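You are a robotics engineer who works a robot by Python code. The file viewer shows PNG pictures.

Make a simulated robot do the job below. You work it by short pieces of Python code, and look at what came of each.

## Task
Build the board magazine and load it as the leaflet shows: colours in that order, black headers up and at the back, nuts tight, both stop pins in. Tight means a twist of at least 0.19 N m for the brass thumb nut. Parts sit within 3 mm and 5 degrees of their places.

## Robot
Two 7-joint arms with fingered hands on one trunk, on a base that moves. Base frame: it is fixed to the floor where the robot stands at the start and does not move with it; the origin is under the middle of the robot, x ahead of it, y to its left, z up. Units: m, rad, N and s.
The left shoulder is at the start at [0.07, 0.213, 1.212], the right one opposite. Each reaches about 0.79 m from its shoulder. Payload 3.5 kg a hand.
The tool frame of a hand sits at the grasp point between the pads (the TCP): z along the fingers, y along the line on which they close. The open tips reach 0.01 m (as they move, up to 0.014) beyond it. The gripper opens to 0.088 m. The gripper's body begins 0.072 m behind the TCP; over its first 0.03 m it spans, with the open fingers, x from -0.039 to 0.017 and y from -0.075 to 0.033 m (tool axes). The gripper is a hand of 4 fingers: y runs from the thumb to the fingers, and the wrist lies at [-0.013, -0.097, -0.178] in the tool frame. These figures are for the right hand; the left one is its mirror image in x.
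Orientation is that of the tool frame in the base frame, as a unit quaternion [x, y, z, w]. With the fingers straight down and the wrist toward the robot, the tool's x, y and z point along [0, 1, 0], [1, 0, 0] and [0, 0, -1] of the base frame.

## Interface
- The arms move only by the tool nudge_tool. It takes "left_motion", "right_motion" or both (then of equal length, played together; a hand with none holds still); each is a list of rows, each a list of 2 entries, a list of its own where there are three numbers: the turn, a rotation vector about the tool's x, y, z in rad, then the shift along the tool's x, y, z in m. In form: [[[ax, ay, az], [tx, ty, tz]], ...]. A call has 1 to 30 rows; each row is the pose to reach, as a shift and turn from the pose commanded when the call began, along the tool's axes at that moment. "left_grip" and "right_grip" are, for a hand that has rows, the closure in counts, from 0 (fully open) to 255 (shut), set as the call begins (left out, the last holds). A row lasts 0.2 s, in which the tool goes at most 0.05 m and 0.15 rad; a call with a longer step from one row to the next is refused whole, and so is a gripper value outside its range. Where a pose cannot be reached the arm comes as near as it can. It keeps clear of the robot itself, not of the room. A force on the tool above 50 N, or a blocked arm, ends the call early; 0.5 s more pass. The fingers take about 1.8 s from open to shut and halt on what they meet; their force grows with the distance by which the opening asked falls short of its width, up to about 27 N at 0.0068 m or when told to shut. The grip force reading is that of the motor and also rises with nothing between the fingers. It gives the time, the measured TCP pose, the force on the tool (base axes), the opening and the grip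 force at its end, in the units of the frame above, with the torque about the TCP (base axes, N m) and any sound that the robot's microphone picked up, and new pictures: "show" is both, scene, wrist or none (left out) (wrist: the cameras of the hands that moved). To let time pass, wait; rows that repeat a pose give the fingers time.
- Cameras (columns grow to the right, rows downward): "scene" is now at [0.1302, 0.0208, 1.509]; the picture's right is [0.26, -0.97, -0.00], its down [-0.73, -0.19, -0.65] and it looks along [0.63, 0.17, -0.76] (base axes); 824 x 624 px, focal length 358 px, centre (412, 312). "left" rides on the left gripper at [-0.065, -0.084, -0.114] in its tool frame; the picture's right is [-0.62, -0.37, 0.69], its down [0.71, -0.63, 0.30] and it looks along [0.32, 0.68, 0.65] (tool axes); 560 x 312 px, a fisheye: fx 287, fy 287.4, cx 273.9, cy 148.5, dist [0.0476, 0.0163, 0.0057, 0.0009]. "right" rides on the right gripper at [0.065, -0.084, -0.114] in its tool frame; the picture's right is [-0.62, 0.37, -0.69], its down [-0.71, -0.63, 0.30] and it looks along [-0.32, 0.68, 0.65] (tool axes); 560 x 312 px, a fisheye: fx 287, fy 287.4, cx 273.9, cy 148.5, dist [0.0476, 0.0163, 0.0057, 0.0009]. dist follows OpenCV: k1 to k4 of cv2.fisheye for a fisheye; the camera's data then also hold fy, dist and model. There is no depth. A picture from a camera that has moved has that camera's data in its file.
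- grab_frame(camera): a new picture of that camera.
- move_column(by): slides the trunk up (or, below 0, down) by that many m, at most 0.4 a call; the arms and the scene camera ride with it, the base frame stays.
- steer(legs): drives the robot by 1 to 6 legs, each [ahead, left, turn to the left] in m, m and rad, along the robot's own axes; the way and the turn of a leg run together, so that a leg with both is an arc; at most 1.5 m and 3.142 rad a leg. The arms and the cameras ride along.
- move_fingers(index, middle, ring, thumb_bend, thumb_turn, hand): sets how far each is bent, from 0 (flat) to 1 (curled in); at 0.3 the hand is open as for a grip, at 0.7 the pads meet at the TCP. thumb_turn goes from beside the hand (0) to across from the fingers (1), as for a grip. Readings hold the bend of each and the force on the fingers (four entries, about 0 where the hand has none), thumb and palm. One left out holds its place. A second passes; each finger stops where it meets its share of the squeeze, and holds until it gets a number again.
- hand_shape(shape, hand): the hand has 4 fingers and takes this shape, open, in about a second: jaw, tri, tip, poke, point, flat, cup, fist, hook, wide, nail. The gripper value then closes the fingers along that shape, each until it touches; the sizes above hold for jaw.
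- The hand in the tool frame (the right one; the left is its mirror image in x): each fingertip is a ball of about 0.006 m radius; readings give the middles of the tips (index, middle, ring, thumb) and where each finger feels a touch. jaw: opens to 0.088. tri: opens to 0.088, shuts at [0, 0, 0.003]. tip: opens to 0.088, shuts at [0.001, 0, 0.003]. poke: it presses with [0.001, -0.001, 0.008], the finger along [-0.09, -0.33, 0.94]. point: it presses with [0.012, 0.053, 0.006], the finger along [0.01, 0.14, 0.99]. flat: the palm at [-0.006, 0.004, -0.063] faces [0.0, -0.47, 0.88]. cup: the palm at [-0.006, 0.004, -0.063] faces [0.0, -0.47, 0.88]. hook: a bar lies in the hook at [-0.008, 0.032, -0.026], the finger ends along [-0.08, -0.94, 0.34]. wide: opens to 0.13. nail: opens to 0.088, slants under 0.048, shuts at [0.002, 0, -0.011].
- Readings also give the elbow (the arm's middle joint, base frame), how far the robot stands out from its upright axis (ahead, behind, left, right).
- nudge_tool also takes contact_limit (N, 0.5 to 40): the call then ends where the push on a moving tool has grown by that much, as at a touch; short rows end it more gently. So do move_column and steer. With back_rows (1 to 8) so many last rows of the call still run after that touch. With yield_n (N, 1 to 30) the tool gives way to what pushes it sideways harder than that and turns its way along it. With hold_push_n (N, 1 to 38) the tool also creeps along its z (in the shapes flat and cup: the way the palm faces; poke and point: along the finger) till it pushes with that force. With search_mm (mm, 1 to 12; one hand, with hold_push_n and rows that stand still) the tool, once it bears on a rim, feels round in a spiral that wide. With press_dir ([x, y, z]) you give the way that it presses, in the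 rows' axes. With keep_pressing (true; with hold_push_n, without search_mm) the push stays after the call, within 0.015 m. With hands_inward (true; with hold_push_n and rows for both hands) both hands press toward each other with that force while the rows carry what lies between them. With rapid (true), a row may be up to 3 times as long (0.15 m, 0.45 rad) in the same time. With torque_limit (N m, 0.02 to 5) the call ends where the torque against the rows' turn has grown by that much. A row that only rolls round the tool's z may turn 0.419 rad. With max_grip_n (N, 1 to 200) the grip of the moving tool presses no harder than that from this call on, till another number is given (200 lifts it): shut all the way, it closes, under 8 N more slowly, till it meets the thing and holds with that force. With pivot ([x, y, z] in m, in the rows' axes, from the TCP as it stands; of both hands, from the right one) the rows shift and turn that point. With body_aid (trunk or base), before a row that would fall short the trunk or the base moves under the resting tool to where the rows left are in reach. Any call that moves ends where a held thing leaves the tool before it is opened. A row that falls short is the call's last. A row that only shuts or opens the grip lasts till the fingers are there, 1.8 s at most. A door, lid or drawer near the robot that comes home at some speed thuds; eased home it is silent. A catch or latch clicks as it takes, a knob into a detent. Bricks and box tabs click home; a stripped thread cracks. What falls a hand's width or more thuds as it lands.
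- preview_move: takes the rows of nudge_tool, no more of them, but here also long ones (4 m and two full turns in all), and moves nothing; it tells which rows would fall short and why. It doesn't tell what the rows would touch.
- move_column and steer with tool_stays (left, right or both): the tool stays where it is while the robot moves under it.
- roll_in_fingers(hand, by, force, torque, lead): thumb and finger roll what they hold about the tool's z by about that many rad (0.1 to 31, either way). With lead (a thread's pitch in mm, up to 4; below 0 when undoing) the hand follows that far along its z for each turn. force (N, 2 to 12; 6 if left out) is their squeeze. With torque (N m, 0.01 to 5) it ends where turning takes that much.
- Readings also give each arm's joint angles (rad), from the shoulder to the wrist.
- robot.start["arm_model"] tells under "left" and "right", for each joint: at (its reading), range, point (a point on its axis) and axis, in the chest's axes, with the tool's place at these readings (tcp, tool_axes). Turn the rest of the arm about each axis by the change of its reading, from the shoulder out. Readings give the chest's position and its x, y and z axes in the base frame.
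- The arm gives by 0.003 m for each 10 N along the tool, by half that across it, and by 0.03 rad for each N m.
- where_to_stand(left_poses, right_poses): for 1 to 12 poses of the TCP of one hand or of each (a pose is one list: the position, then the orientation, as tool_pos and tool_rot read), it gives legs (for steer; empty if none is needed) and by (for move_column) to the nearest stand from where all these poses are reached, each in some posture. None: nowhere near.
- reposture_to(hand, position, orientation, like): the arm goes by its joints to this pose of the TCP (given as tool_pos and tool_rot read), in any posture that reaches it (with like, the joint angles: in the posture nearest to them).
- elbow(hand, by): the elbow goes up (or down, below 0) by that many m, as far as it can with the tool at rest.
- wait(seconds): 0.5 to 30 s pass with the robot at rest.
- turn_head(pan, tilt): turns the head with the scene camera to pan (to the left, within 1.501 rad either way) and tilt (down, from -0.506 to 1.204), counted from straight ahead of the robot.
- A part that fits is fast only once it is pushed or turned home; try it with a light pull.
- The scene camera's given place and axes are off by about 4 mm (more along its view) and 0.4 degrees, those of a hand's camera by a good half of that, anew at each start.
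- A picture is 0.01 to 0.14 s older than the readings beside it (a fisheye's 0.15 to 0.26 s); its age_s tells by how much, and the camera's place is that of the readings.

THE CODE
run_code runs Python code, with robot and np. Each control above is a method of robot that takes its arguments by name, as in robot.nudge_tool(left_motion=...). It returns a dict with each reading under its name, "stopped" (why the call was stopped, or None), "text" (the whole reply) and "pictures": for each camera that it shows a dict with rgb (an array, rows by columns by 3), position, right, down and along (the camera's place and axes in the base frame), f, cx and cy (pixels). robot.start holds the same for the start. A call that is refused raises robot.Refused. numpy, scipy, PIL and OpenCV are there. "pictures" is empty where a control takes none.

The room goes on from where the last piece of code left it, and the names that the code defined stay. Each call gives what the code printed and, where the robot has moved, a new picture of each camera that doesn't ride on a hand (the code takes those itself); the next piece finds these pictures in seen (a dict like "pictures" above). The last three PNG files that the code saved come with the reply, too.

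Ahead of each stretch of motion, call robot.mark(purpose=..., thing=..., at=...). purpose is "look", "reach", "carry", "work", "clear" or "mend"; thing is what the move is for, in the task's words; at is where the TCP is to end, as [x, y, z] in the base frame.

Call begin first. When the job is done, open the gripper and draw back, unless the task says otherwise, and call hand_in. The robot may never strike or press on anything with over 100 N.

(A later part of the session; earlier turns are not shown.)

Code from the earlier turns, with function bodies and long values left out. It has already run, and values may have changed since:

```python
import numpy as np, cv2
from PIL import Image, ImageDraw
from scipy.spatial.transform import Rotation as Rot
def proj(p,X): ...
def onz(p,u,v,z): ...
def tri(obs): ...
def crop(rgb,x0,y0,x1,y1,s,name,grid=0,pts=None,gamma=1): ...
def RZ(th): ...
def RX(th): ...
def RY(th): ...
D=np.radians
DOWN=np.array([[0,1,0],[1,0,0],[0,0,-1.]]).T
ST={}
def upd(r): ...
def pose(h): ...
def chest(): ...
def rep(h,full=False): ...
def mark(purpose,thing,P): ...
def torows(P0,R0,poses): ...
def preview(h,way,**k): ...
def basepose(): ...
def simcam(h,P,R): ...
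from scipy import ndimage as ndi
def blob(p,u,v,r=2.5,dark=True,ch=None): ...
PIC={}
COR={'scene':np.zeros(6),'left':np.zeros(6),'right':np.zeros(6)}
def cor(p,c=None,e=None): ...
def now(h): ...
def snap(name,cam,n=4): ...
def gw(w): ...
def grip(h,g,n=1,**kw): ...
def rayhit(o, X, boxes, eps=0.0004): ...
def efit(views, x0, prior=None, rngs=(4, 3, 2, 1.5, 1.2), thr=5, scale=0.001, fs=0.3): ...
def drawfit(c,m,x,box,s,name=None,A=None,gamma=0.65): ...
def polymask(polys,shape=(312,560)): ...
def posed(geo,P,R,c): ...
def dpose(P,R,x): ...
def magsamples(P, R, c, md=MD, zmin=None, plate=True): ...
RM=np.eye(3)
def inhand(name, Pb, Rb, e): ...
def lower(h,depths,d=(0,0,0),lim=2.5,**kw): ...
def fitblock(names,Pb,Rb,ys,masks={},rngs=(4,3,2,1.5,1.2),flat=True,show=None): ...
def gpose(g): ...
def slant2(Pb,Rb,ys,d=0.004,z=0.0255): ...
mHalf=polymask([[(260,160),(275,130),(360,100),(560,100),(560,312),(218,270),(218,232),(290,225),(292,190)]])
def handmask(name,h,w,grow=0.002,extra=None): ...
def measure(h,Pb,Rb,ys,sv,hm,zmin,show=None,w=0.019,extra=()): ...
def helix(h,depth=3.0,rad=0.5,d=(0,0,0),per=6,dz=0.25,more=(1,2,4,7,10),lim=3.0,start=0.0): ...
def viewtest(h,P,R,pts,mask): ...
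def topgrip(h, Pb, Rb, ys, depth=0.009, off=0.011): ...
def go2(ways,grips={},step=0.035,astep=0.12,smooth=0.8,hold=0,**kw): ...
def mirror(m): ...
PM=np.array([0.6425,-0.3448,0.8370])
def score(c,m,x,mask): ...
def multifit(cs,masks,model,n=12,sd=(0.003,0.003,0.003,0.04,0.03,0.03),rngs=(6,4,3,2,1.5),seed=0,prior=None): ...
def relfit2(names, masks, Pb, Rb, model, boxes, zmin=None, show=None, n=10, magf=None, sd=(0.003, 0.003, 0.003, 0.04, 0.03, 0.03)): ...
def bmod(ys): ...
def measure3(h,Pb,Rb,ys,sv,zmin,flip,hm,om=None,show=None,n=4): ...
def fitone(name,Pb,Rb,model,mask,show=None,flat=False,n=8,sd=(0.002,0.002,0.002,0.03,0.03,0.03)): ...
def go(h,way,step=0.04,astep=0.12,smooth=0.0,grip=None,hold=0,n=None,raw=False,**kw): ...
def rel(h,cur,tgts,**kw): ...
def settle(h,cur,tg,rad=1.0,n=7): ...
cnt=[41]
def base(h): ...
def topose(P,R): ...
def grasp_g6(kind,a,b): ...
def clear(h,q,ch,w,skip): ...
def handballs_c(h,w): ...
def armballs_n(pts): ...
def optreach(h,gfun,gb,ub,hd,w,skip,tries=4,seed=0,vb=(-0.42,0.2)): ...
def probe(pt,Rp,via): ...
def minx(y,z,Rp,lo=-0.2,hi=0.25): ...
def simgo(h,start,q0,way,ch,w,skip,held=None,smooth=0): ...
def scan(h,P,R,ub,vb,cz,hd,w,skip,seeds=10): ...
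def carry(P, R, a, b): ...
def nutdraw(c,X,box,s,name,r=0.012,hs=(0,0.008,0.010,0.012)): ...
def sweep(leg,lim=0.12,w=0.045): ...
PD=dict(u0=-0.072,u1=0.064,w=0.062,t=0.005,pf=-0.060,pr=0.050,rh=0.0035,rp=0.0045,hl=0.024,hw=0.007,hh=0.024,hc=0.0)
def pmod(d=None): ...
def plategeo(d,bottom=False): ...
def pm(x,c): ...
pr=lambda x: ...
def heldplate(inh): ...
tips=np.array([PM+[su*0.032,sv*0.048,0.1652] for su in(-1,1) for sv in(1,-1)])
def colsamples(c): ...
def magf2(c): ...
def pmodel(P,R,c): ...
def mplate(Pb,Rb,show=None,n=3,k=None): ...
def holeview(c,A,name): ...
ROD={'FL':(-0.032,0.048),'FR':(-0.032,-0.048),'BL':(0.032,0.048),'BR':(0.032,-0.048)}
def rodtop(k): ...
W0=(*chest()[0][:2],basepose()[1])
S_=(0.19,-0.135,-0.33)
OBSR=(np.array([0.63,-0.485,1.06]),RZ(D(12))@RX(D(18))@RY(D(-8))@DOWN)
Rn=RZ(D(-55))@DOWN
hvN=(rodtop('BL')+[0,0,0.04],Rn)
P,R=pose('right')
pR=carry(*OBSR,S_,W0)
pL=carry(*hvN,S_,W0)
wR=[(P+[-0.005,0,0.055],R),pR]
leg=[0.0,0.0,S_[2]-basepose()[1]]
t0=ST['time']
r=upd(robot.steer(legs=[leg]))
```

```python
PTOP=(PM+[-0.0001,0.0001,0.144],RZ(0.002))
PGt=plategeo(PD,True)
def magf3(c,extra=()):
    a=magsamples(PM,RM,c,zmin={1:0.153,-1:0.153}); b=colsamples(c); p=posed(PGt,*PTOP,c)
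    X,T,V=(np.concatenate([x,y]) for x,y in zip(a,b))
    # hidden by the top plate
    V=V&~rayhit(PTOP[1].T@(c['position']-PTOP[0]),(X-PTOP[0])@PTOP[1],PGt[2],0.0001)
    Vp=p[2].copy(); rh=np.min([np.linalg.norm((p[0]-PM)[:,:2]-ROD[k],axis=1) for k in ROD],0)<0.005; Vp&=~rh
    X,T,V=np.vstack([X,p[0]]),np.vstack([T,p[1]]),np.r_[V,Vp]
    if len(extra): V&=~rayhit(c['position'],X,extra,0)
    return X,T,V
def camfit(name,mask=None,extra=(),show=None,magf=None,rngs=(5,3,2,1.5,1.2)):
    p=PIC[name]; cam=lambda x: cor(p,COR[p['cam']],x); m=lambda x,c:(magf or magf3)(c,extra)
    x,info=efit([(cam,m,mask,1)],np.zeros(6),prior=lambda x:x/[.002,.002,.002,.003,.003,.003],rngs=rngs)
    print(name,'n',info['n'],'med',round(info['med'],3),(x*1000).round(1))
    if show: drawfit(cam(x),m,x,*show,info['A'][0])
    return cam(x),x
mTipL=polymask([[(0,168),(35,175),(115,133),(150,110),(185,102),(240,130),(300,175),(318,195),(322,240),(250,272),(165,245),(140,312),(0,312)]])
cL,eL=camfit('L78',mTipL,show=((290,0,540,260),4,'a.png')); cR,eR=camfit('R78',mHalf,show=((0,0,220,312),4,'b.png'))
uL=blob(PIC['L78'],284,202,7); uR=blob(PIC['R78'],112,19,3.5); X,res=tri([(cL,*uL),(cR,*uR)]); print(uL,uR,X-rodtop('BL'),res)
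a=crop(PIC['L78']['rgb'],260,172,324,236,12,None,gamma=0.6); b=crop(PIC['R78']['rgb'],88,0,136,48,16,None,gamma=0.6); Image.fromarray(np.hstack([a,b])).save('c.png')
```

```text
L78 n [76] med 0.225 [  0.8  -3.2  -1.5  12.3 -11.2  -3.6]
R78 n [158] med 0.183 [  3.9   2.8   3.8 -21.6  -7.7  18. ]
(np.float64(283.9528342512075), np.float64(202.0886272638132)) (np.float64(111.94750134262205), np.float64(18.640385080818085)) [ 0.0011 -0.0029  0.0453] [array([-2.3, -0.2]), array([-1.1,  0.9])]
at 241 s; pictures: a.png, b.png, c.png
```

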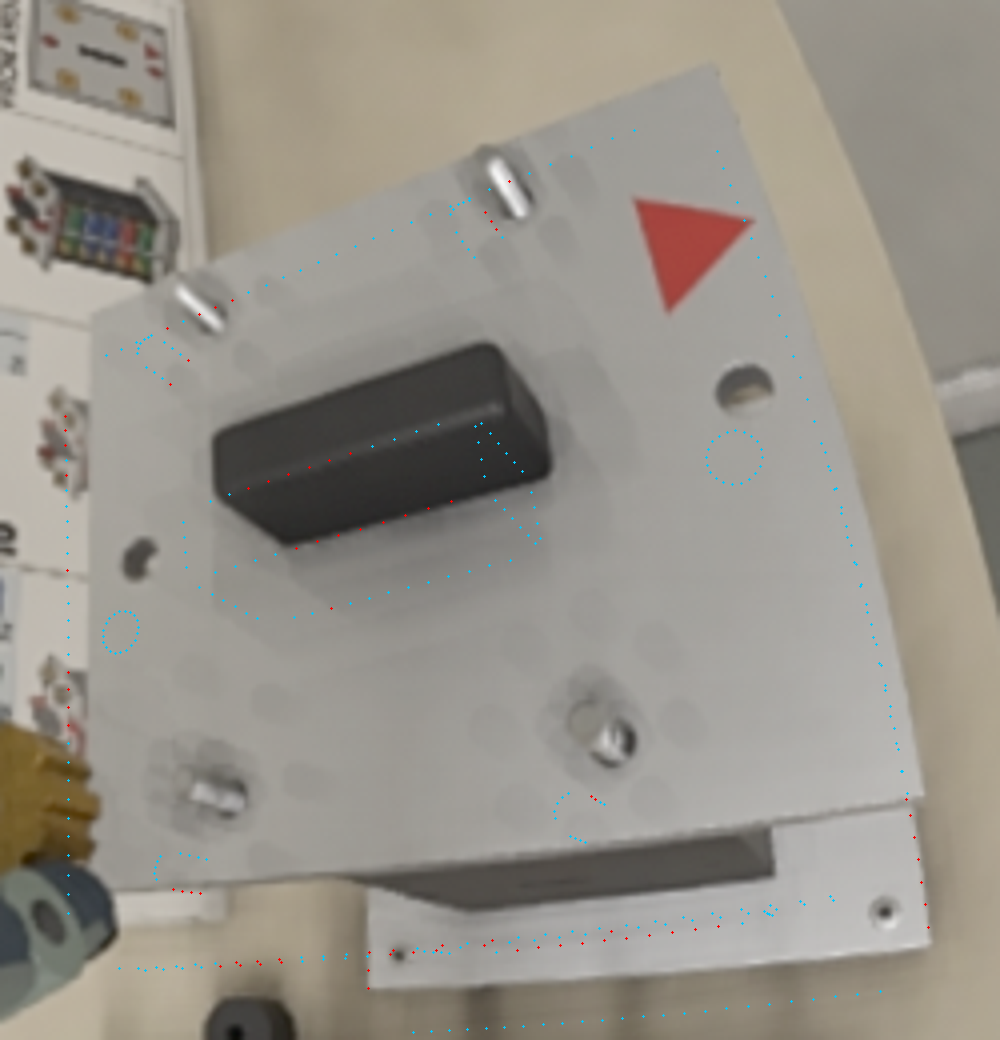

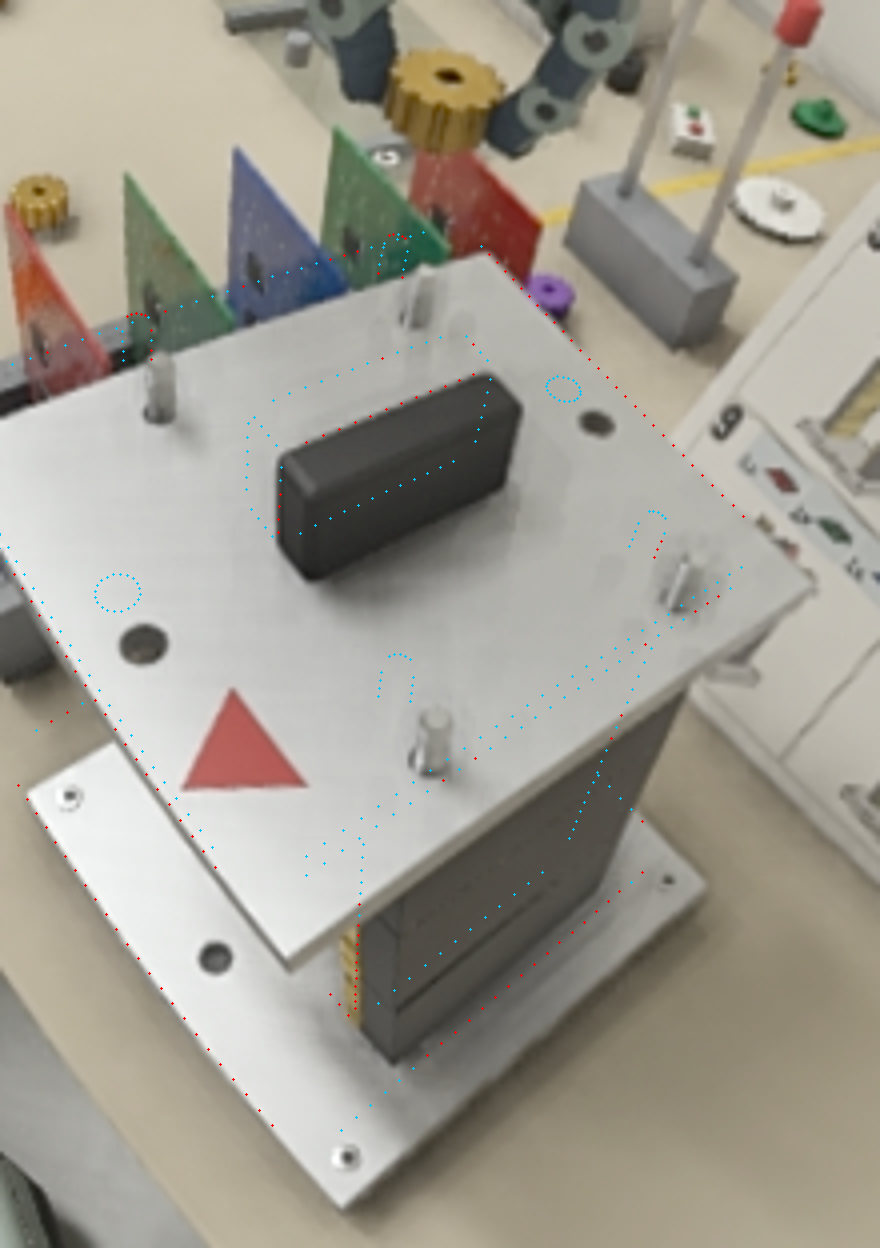

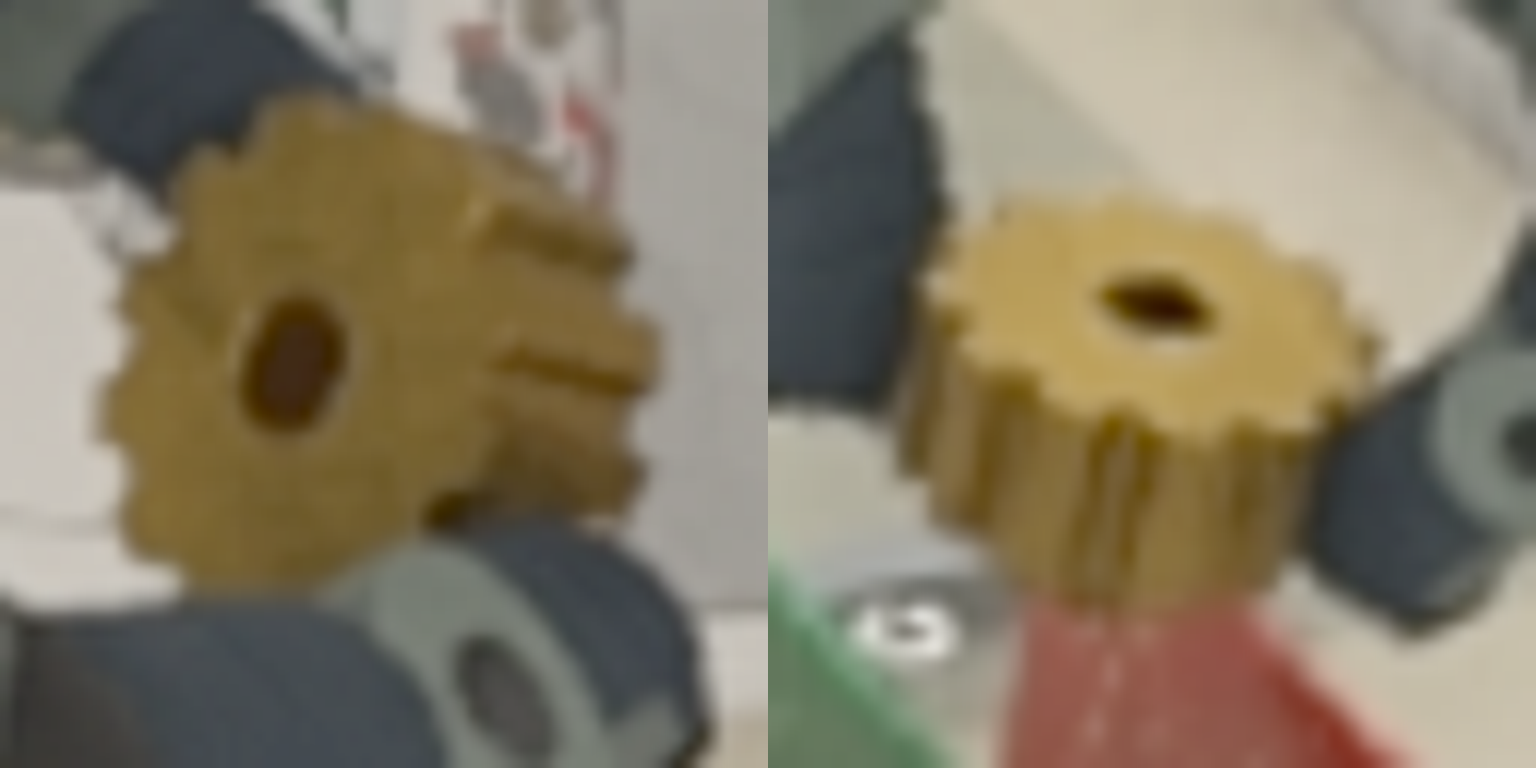

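```python
OFF={'left':np.zeros(6),'right':np.zeros(6),'scene':np.zeros(6)}
def camfit(name,mask=None,extra=(),show=None,magf=None,coarse=0,rngs=(4,3,2,1.5,1.2),quiet=False):
    p=PIC[name]; h=p['cam']; cam=lambda x: cor(p,COR[h],x); m=lambda x,c:(magf or magf3)(c,extra); x0=OFF[h].copy()
    if coarse:
        g=np.stack([ndi.gaussian_gradient_magnitude(p['rgb'][...,k].astype(float),1.2) for k in range(3)],-1).max(2); g=np.sqrt(np.clip(g,0,20)); 
        if mask is not None: g[mask>0]=0
        g=g-ndi.uniform_filter(g,9)
        c0=cam(x0); X,T,V=m(x0,c0); X=X[V]; bestv=(-1e9,None)
        for du in np.arange(-coarse,coarse+1e-6,0.001):
            for dv in np.arange(-coarse,coarse+1e-6,0.001):
                uv=proj(c0,X-[du,dv,0]); s=ndi.map_coordinates(g,[uv[:,1],uv[:,0]],order=1).sum()
                if s>bestv[0]: bestv=(s,(du,dv))
        x0[:2]+=bestv[1]
    x,info=efit([(cam,m,mask,1)],x0,prior=lambda x:(x-x0)/[.002,.002,.002,.003,.003,.003],rngs=rngs)
    if not quiet: print(name,'n',info['n'],'med',round(info['med'],3),(x*1000).round(1))
    if show: drawfit(cam(x),m,x,*show,info['A'][0])
    OFF[h]=np.r_[x[:3],0,0,0]
    return cam(x),x
cL,eL=camfit('L78',mTipL,show=((290,0,540,260),4,'a.png'),coarse=0.02); cR,eR=camfit('R78',mHalf,show=((0,0,220,312),4,'b.png'),coarse=0.02)
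cS,eS=camfit('S78',handmask('S78','left',0.025),show=((440,335,560,465),8,'c.png'),coarse=0.02)
X,res=tri([(cL,*uL),(cR,*uR)]); print(uL,uR,X-rodtop('BL'),res)
```

```text
L78 n [326] med 0.189 [ 4.5  9.8  0.4  0.6  1.3 24.1]
R78 n [384] med 0.144 [ 8.2 11.2  0.2 -0.  -0.4 27.2]
S78 n [389] med 0.14 [1.8 0.3 0.4 0.  1.4 2.9]
(np.float64(283.9528342512075), np.float64(202.0886272638132)) (np.float64(111.94750134262205), np.float64(18.640385080818085)) [0.0048 0.0112 0.044 ] [array([-0.2, -0. ]), array([-0.1,  0.1])]
at 241 s; pictures: a.png, b.png, c.png
```

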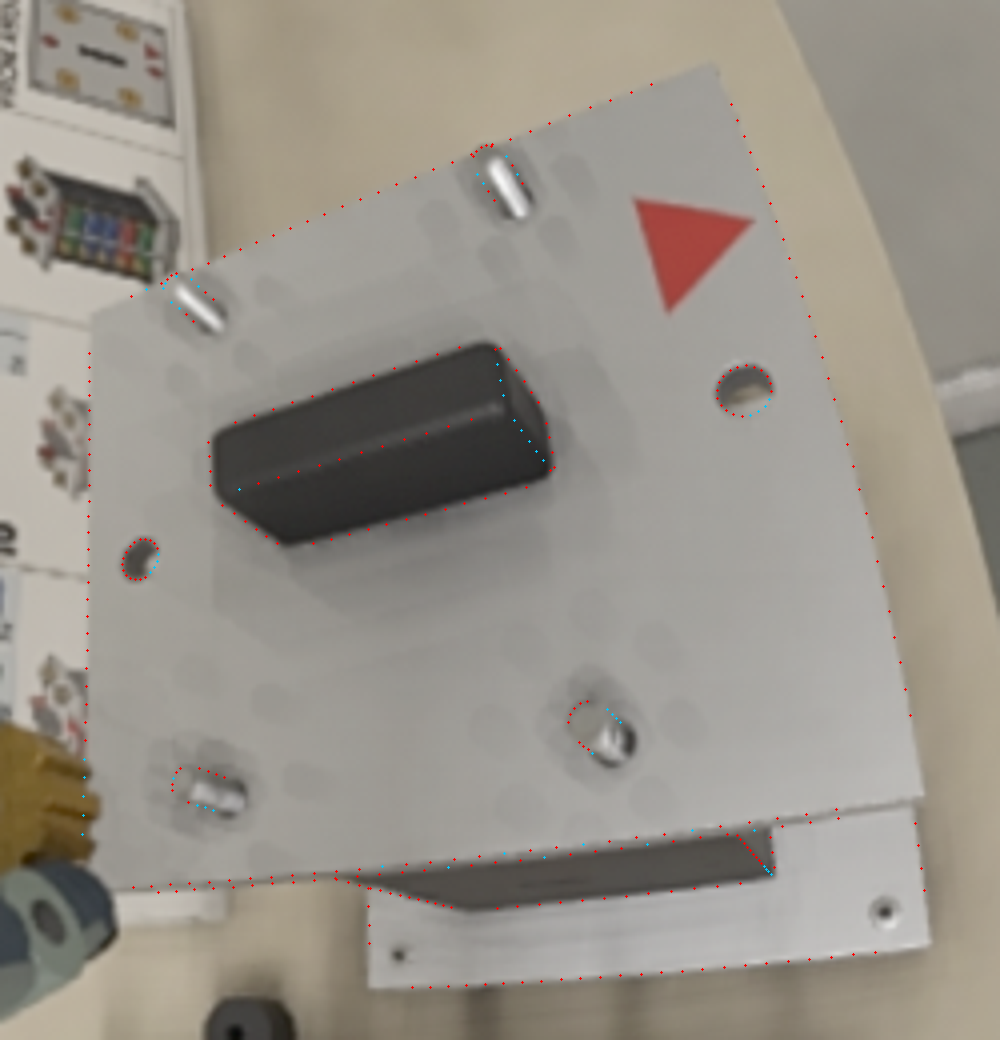

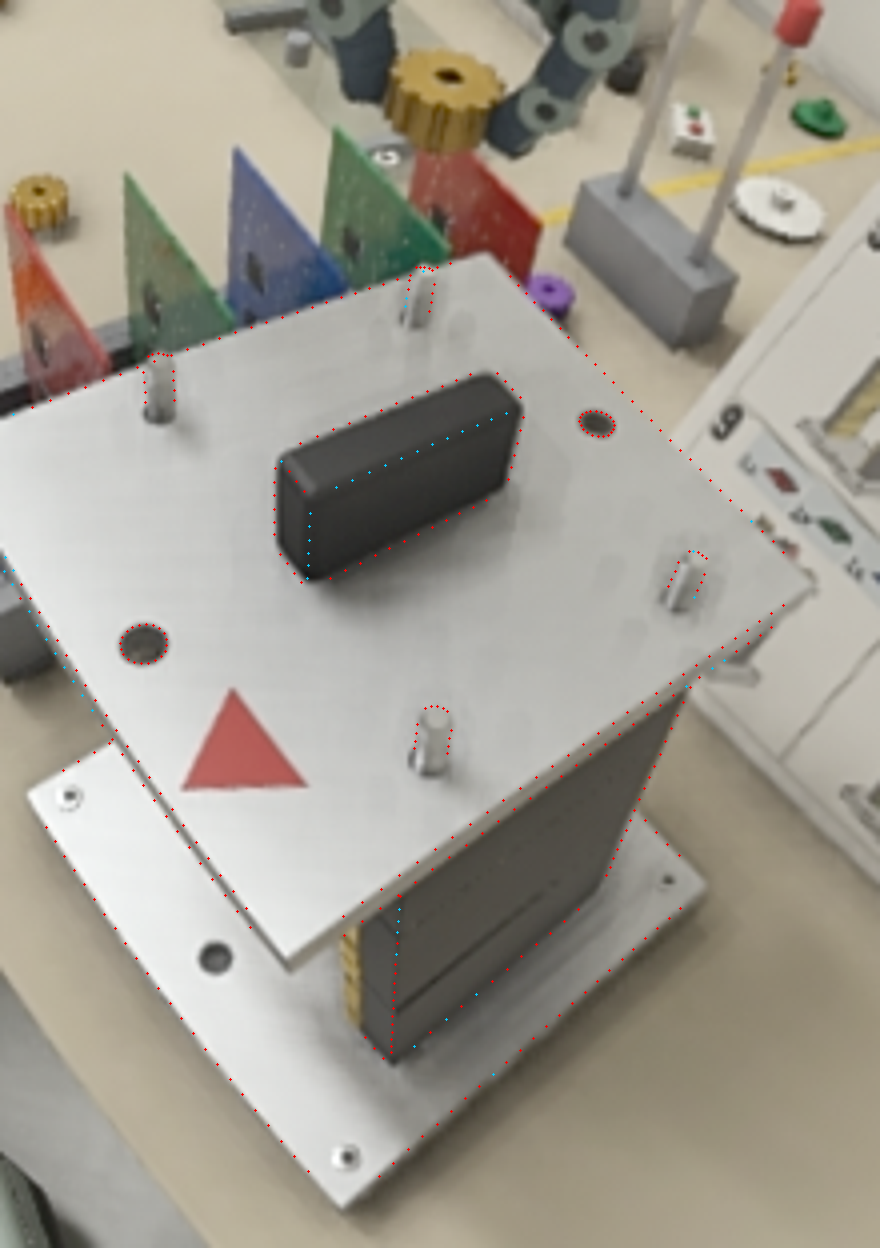

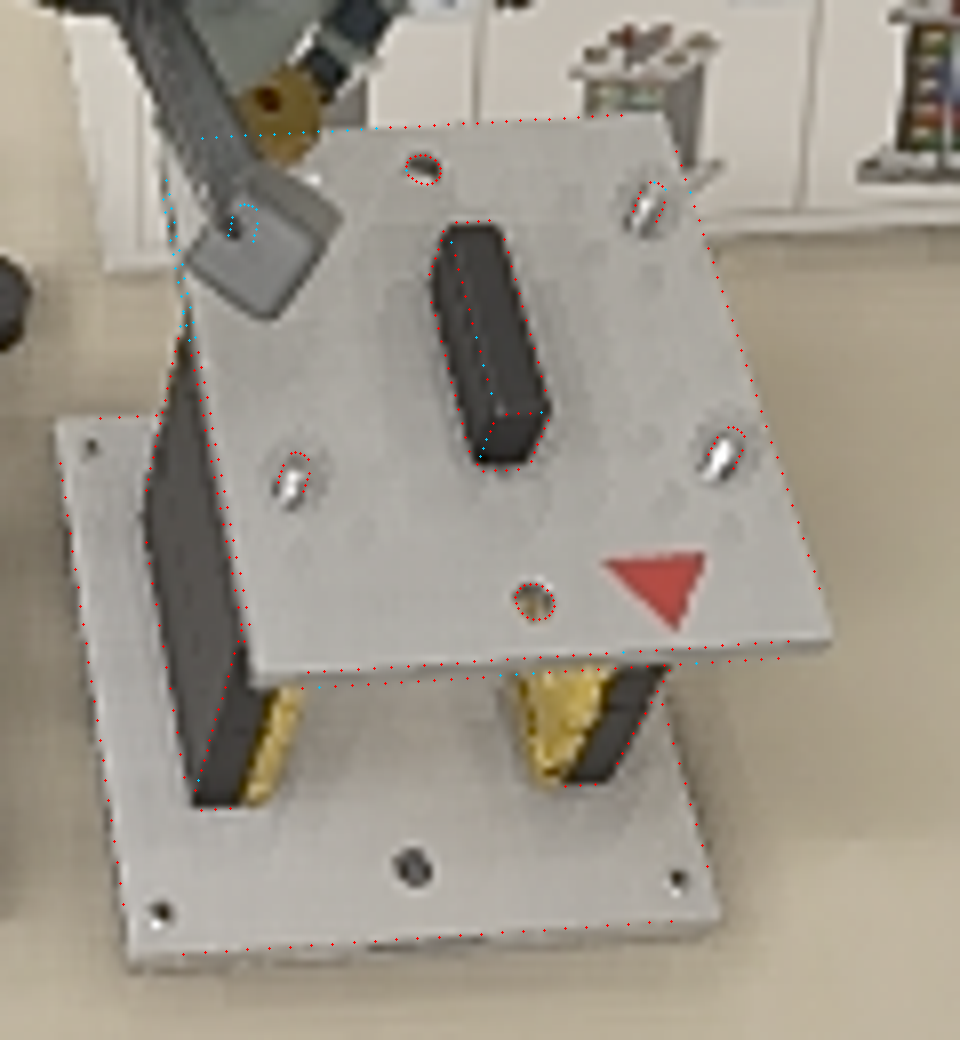

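```python
ND=dict(rc=0.0110,rt=0.0125,a=0.0014,h=0.010,rh=0.003)
def nutmodel(P,R,c,d=None):
    # origin: middle of the top face
    d=d or ND; rc,rt,a,h=d['rc'],d['rt'],d['a'],d['h']; o=R.T@(c['position']-P); X=[];T=[];V=[]
    xc=np.sqrt(rc*rc-a*a)
    for k in range(12):
        Q=RZ(k*np.pi/6); n=Q[:,0]; t=Q[:,1]; Q2=RZ((k+0.5)*np.pi/6)
        face=(o-n*rt)@n/np.linalg.norm(o); face2=(o-Q2[:,0]*rc)@Q2[:,0]/np.linalg.norm(o)
        for z in(0,-h):
            for s in(-0.4,0.4): X.append(n*rt+t*a*s+[0,0,z]); T.append(t); V.append(z==0 or face>0.1)
            for s in(-0.0006,0.0006): X.append(Q2[:,0]*rc+Q2[:,1]*s+[0,0,z]); T.append(Q2[:,1]); V.append(z==0 or face2>0.35)
        for s in(-1,1):
            X.append(n*(xc+rt)/2+t*a*s); T.append(n); V.append(True)
            for z in(0.2,0.4,0.6,0.8): X.append(n*rt+t*a*s+[0,0,-h*z]); T.append([0,0,1.]); V.append(face>-0.05)
    th=np.linspace(0,2*np.pi,24,endpoint=False)
    X=np.vstack([X,np.c_[d['rh']*np.cos(th),d['rh']*np.sin(th),0*th]]); T=np.vstack([T,np.c_[-np.sin(th),np.cos(th),0*th]]); V=np.r_[V,np.ones(24,bool)]
    return X@R.T+P,T@R.T,V
mFingL=polymask([[(0,168),(35,175),(115,133),(150,110),(185,102),(240,130),(262,150),(262,220),(282,220),(292,213),(310,213),(322,222),(322,240),(250,272),(165,245),(140,312),(0,312)]])
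def nutfit(cs,masks,X0,fitdims=False,n=6,show=None):
    out=[]; keys=list(ND) if fitdims else []
    for k in range(n):
        R0=RZ(k*np.pi/6/n)
        def m(x,c,R0=R0):
            d=dict(ND); d.update({q:ND[q]+x[6+i] for i,q in enumerate(keys)}); return nutmodel(*dpose(X0,R0,x),c,d)
        sd=np.r_[[0.0007]*3,0.05,0.05,0.1,[0.0005]*len(keys)]
        x,info=efit([(c,m,mk_,1) for c,mk_ in zip(cs,masks)],np.zeros(len(sd)),prior=lambda x:x/sd,rngs=(2,1.5,1.2,1.0),thr=3)
        out.append((sum(score(c,m,x,mk_) for c,mk_ in zip(cs,masks)),x,R0,m,info))
    out.sort(key=lambda a:-a[0]); s,x,R0,m,info=out[0]; P,R=dpose(X0,R0,x)
    print('nut scores',[round(o[0]) for o in out],'axis',np.degrees(R[:2,2]).round(2),'med',round(info['med'],2),{q:round(float(ND[q]+x[6+i]),4) for i,q in enumerate(keys)})
    if show:
        ims=[]
        for j,c in enumerate(cs):
            u,v=proj(c,P-[0,0,0.005]); w=int(287*0.018/np.linalg.norm(c['position']-P))//2*2; y0=max(0,int(v)-w); x0=max(0,int(u)-w)
            ims.append(np.array(drawfit(c,m,x,(x0,y0,x0+2*w,y0+2*w),int(720/(2*w))+1,None,info['A'][j]).resize((720,720))))
        Image.fromarray(np.hstack(ims)).save(show)
    return P,R
Pn,Rnn=nutfit([cL,cR],[mFingL,None],X,True,show='a.png')
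inh,cur=inhand('L78',Pn,Rnn,eL); print('nut top in tool',inh[0]*1000,'axis in tool',inh[1][:,2])
```

```text
nut scores [175, 174, 159, 159, 159, 149] axis [ 0.66 -0.62] med 0.19 {'rc': 0.0113, 'rt': 0.0123, 'a': 0.0016, 'h': 0.0105, 'rh': 0.003}
nut top in tool [-1.9664 -1.8448 -3.8036] axis in tool [ 0.0066  0.0146 -0.9999]
at 241 s; pictures: a.png
```

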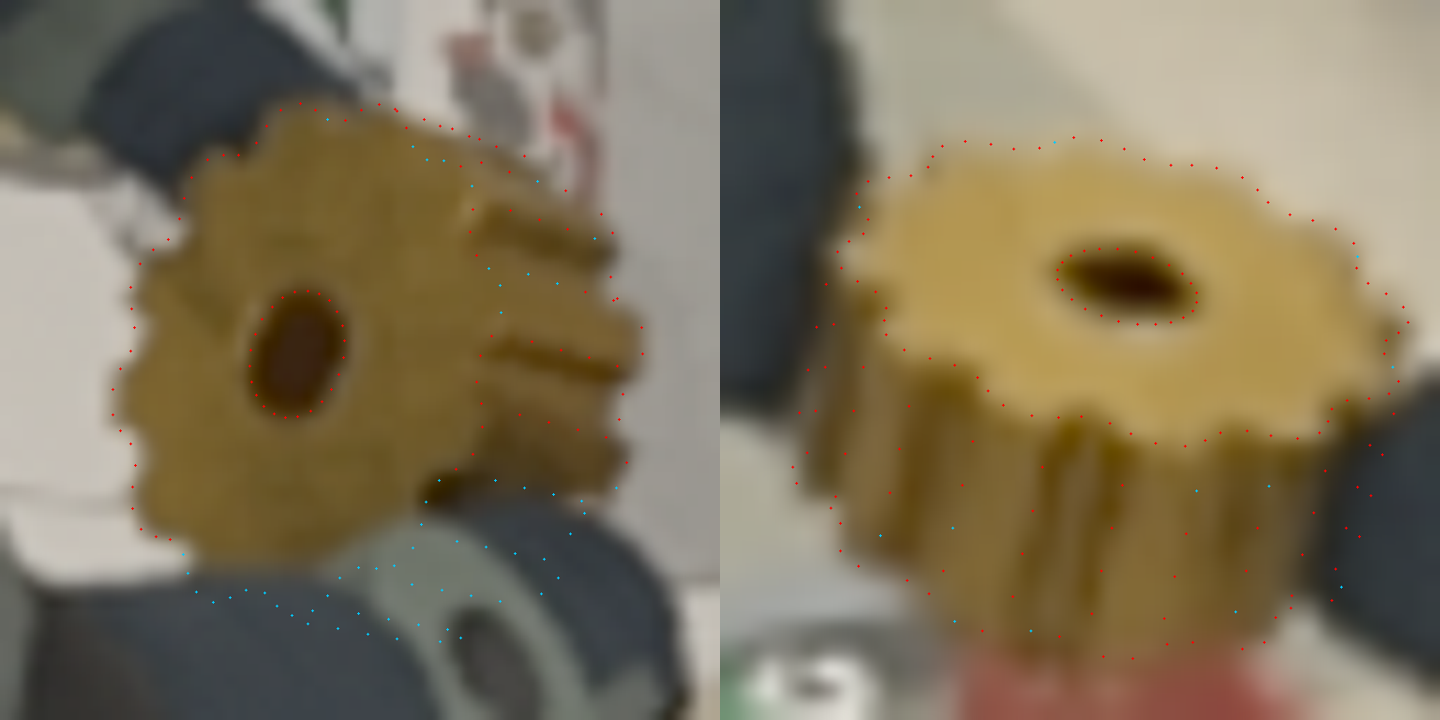

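```python
ND.update(rc=0.0112,rt=0.0123,a=0.0015,h=0.0105)
for h in OFF: OFF[h]=np.zeros(6)
T=rodtop('BL'); mark('carry','brass nut',T+[0,0,0.008])
go('left',[(T+[0,0,0.0155],Rn)],step=0.01,raw=True,hold=1); rep('left')
def mnut(k,X0=None,show=False,coarse=0,n=6,held=True):
    cnt[0]+=1; j=cnt[0]; now('left'); now('right'); a,b='L%d'%j,'R%d'%j; snap(a,'left',6); snap(b,'right',6); T=rodtop(k)
    Pl,Rl=pose('left'); X0=Pl+[0,0,0.0006] if X0 is None else X0
    ex=[(X0-[0.012,0.012,0.011],X0+[0.012,0.012,0.001])]+NUTBOX
    cL,eL=camfit(a,mTipL,ex,coarse=coarse); cR,eR=camfit(b,mHalf|handmask(b,'left',0.025,grow=0.003),ex,coarse=coarse)
    X0=X0+eL[:3]*held
    uL=blob(PIC[a],*proj(cL,X0),7); X1=onz(cL,*uL,X0[2]); uR=blob(PIC[b],*proj(cR,X1),3.5); X,res=tri([(cL,*uL),(cR,*uR)]); print('hole',((X-T)*1000).round(2),res)
    Pn,Rq=nutfit([cL,cR],[mFingL,None],X,n=n,show='a.png' if show else None); print('top',((Pn-T)*1000).round(2),'bottom',((Pn-Rq[:,2]*ND['h']-T)*1000).round(2))
    inh,cur=inhand(a,Pn,Rq,eL); print('nut top in tool',(inh[0]*1000).round(2),'axis in tool',inh[1][:,2].round(3))
    if show:
        u,v=proj(cR,T); crop(cR['rgb'],max(0,int(u)-50),max(0,int(v)-50),int(u)+50,int(v)+35,10,'b.png',gamma=0.7)
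    return inh,cur,(Pn,Rq)
NUTBOX=[]
INN,cur,A=mnut('BL',show=True,coarse=0.008)
```

```text
left P [ 0.6751 -0.2944  1.0171] z [ 0.002  0.002 -1.   ] y [ 0.571 -0.821 -0.001] F [ 0.1 -0.1 -0.8] T [-0.02 -0.   -0.01] w 0.0212 gf 6.7
   q [2.004, 0.283, 0.894, 1.826, 0.529, 0.223, -0.714] elbow [0.597 0.015 1.378] chest [ 0.1904 -0.1365  1.2704] stopped None t 241.6
L79 n [313] med 0.214 [ 0.1 -0.4  0.6  2.1  4.3 -1.4]
R79 n [371] med 0.154 [-1.2  1.2 -0.8 -1.  -0.4 -1.1]
hole [-0.27  1.39 18.79] [array([-0., -0.]), array([-0.,  0.])]
nut scores [173, 173, 173, 125, 125, 124] axis [-0.28 -1.44] med 0.17 {}
top [-0.36  1.23 18.85] bottom [-0.31  1.49  8.35]
nut top in tool [-1.92 -1.62 -3.56] axis in tool [-0.017  0.016 -1.   ]
at 242 s; pictures: scene, a.png, b.png
```

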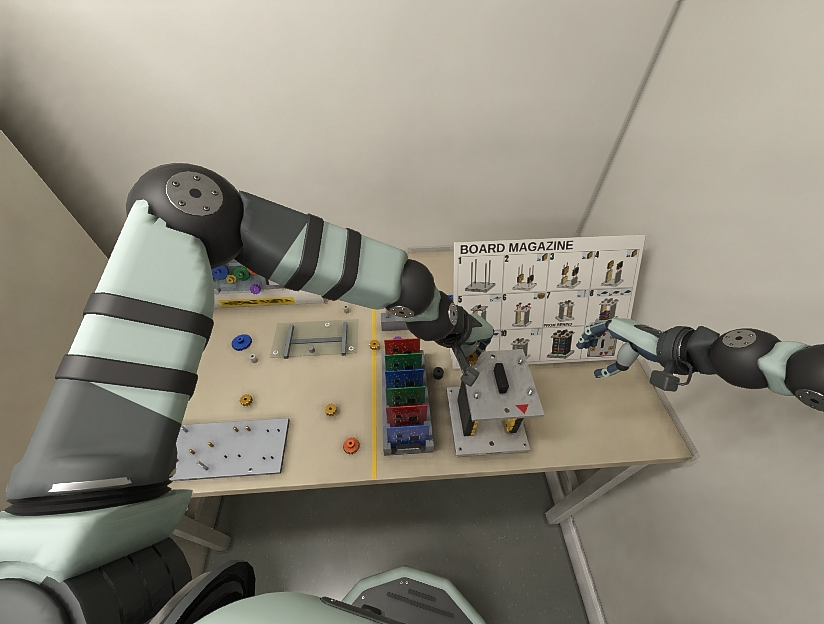

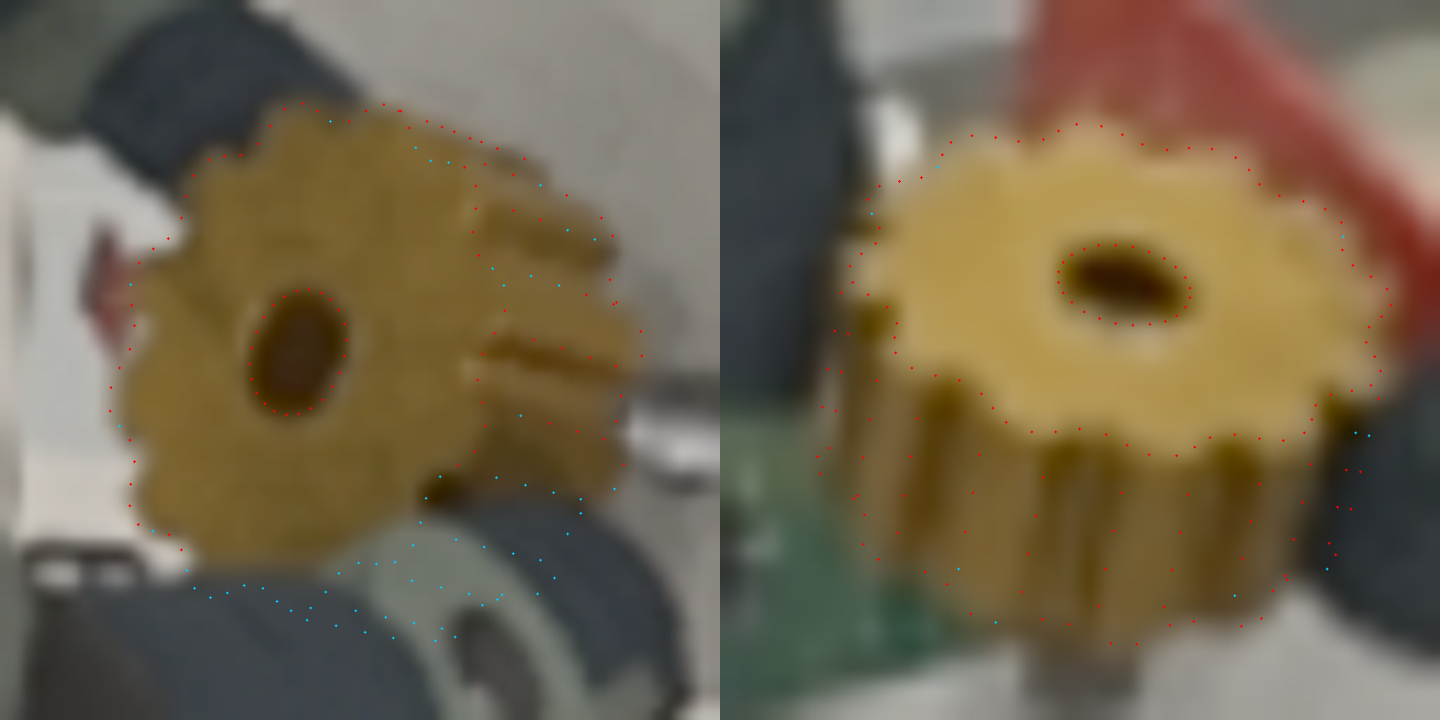

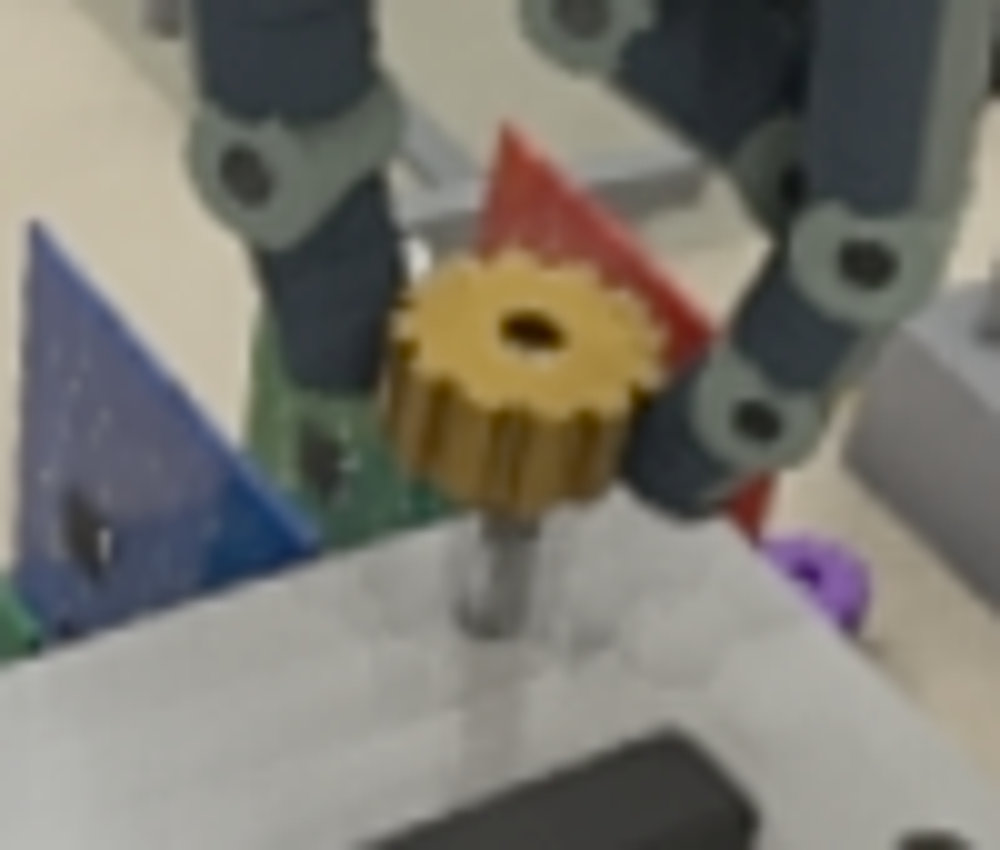

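```python
def nutmove(A,cur,k,gap,level=True,**kw):
    Pn,Rq=A; T=rodtop(k); ax=Rq[:,2]; dR=Rot.from_rotvec(np.cross(ax,[0,0,1.])*(0.6 if level else 0)).as_matrix()
    bot=Pn-ax*ND['h']; tgt=(T+[0,0,gap]+dR@(cur[0]-bot),dR@cur[1])
    return rel('left',cur,[tgt],step=0.003,astep=0.03,raw=True,hold=1,**kw)
nutmove(A,cur,'BL',0.0042); rep('left')
INN,cur,A=mnut('BL',X0=rodtop('BL')+[0,0,0.0147],show=True,held=False)
```

```text
left P [ 0.6756 -0.2949  1.014 ] z [-0.001 -0.008 -1.   ] y [ 0.57  -0.822  0.006] F [-0.4 -0.2 -0.2] T [-0.03  0.01 -0.01] w 0.0212 gf 7.1
   q [1.995, 0.29, 0.892, 1.827, 0.511, 0.234, -0.721] elbow [0.599 0.015 1.372] chest [ 0.1904 -0.1368  1.2704] stopped None t 242.3
L80 n [312] med 0.198 [ 1.7 -0.3  1.8  1.8  3.8 -2.3]
R80 n [373] med 0.143 [-1.3  1.5 -0.6 -1.1 -0.6 -0.9]
hole [-0.34  0.58 17.44] [array([-0.3, -0. ]), array([-0.1,  0.1])]
nut scores [172, 172, 172, 121, 120, 106] axis [-0.36 -0.22] med 0.19 {}
top [-0.6   0.48 17.62] bottom [-0.53  0.52  7.12]
nut top in tool [-1.98 -1.75 -3.81] axis in tool [-0.014  0.007 -1.   ]
at 242 s; pictures: scene, a.png, b.png
```

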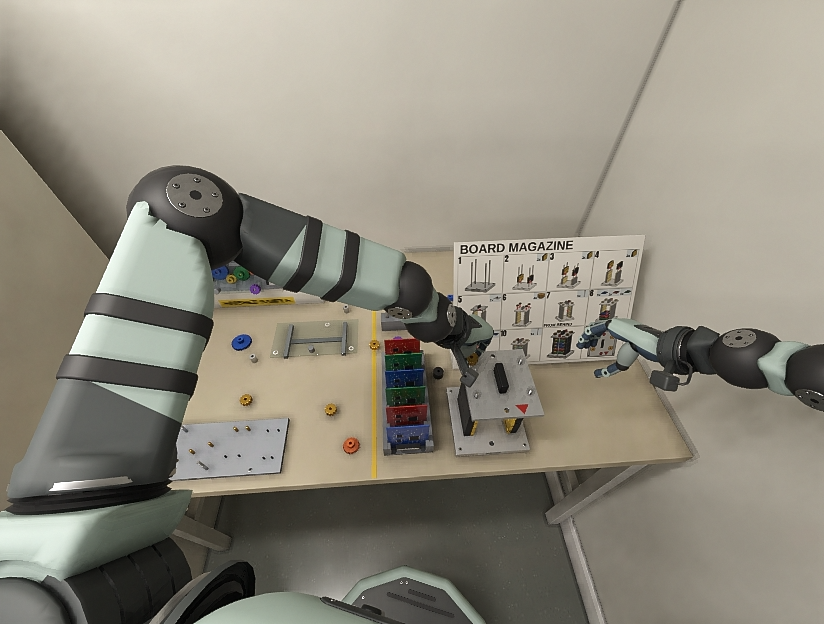

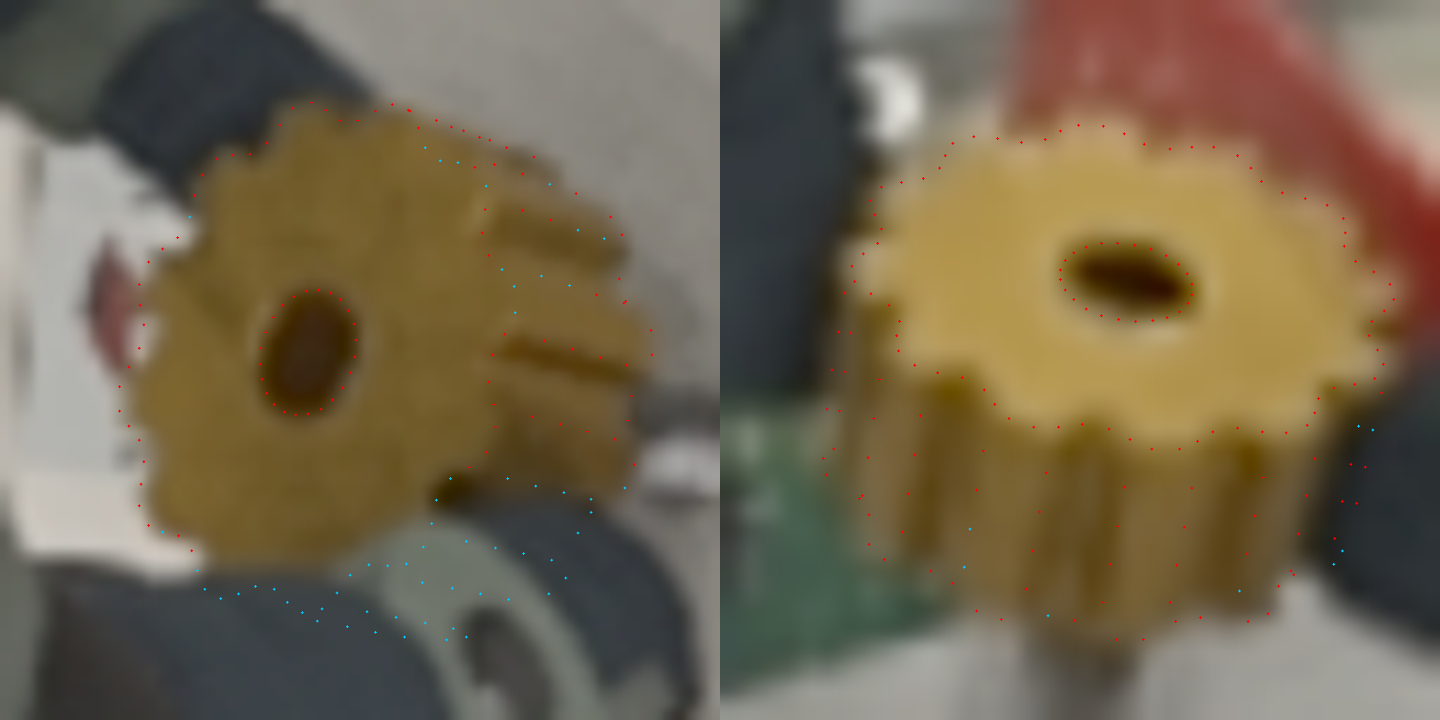

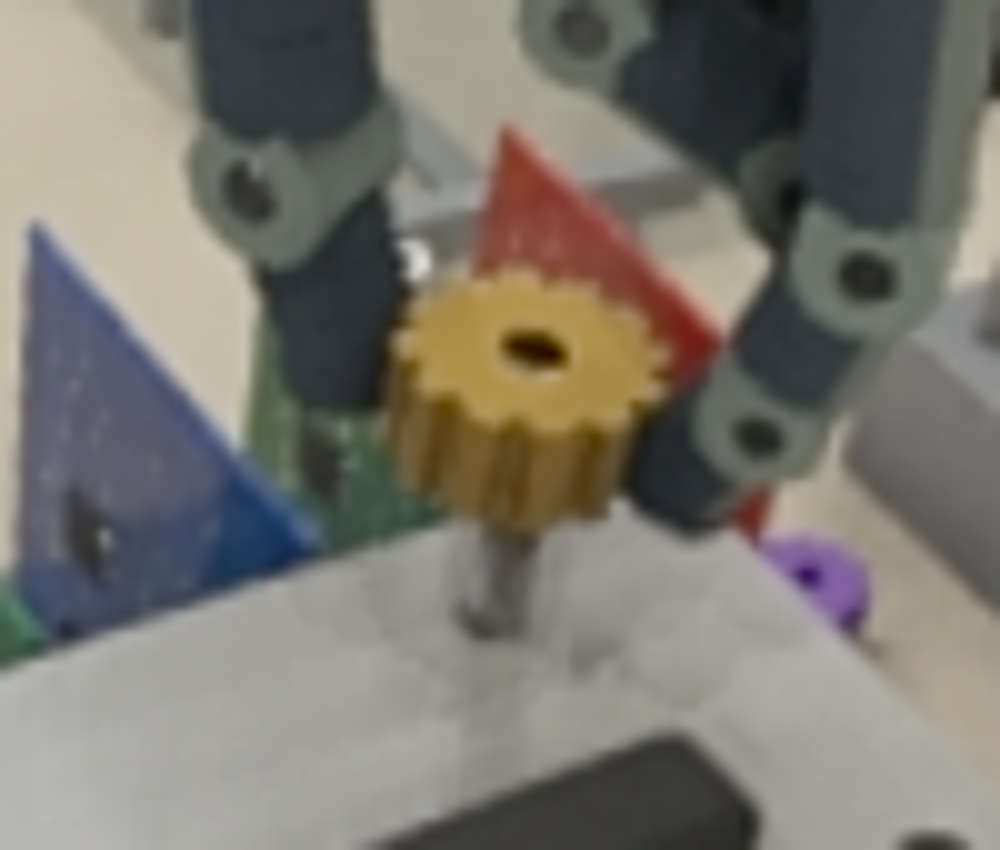

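```python
P,R=pose('left'); d0=np.array([0.0005,-0.0005,0]); ps=[(P+d0+[0,0,-0.0015],R),(P+d0+[0,0,-0.003],R)]
for k in range(1,23):
    a=2*np.pi*k/6; rr=0.00035*min(1,k/3); ps.append((P+d0+[rr*np.cos(a),rr*np.sin(a),-0.003-k*0.00035],R))
for m_ in(11.5,12.5,13.5): ps.append((P+d0+[0,0,-m_*0.001],R))
r=upd(robot.nudge_tool(left_motion=torows(P,R,ps),contact_limit=2.0)); rep('left'); print(ST['left_finger forces'],ST.get('left_touch')); print([l for l in r['text'].split('\n') if 'sound' in l or 'hear' in l])
now('left'); print('moved',(pose('left')[0]-P)*1000)
INN,cur,A=mnut('BL',X0=rodtop('BL')+[0,0,0.0176+pose('left')[0][2]-P[2]],show=True,held=False)
```

```text
left P [ 0.6754 -0.2977  1.0032] z [-0.001 -0.008 -1.   ] y [ 0.573 -0.819  0.006] F [ 0.4  0.1 -0.7] T [-0.02 -0.02  0.04] w 0.0217 gf 7.5
   q [1.97, 0.279, 0.88, 1.813, 0.494, 0.25, -0.731] elbow [0.599 0.015 1.367] chest [ 0.1905 -0.1369  1.2704] stopped stopped in row 19 (left hand): the force on the tool changed by as much as was asked; the commanded pose now lies on the row's line, as far along as the tool got t 246.6
[6.6, 0.0, 0.0, 0.1, 5.8, 0.1] [[0.0, 0.0122, 0.0031], None, None, [0.001, -0.0118, 0.0018]]
[]
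moved [ 0.4062 -1.8365 -9.9798]
L81 n [296] med 0.176 [ 1.6  0.5  0.1  1.9  2.  -2.8]
R81 n [359] med 0.144 [-1.3  1.5 -0.6 -1.2 -0.3 -0.9]
hole [ 0.29 -0.09  5.66] [array([-0.1, -0. ]), array([-0.,  0.])]
nut scores [168, 168, 168, 120, 120, 115] axis [-1.15 -0.2 ] med 0.15 {}
top [ 0.21 -0.22  5.74] bottom [ 0.42 -0.18 -4.75]
nut top in tool [-1.53 -1.9  -3.47] axis in tool [-0.024 -0.    -1.   ]
at 247 s; pictures: scene, a.png, b.png
```

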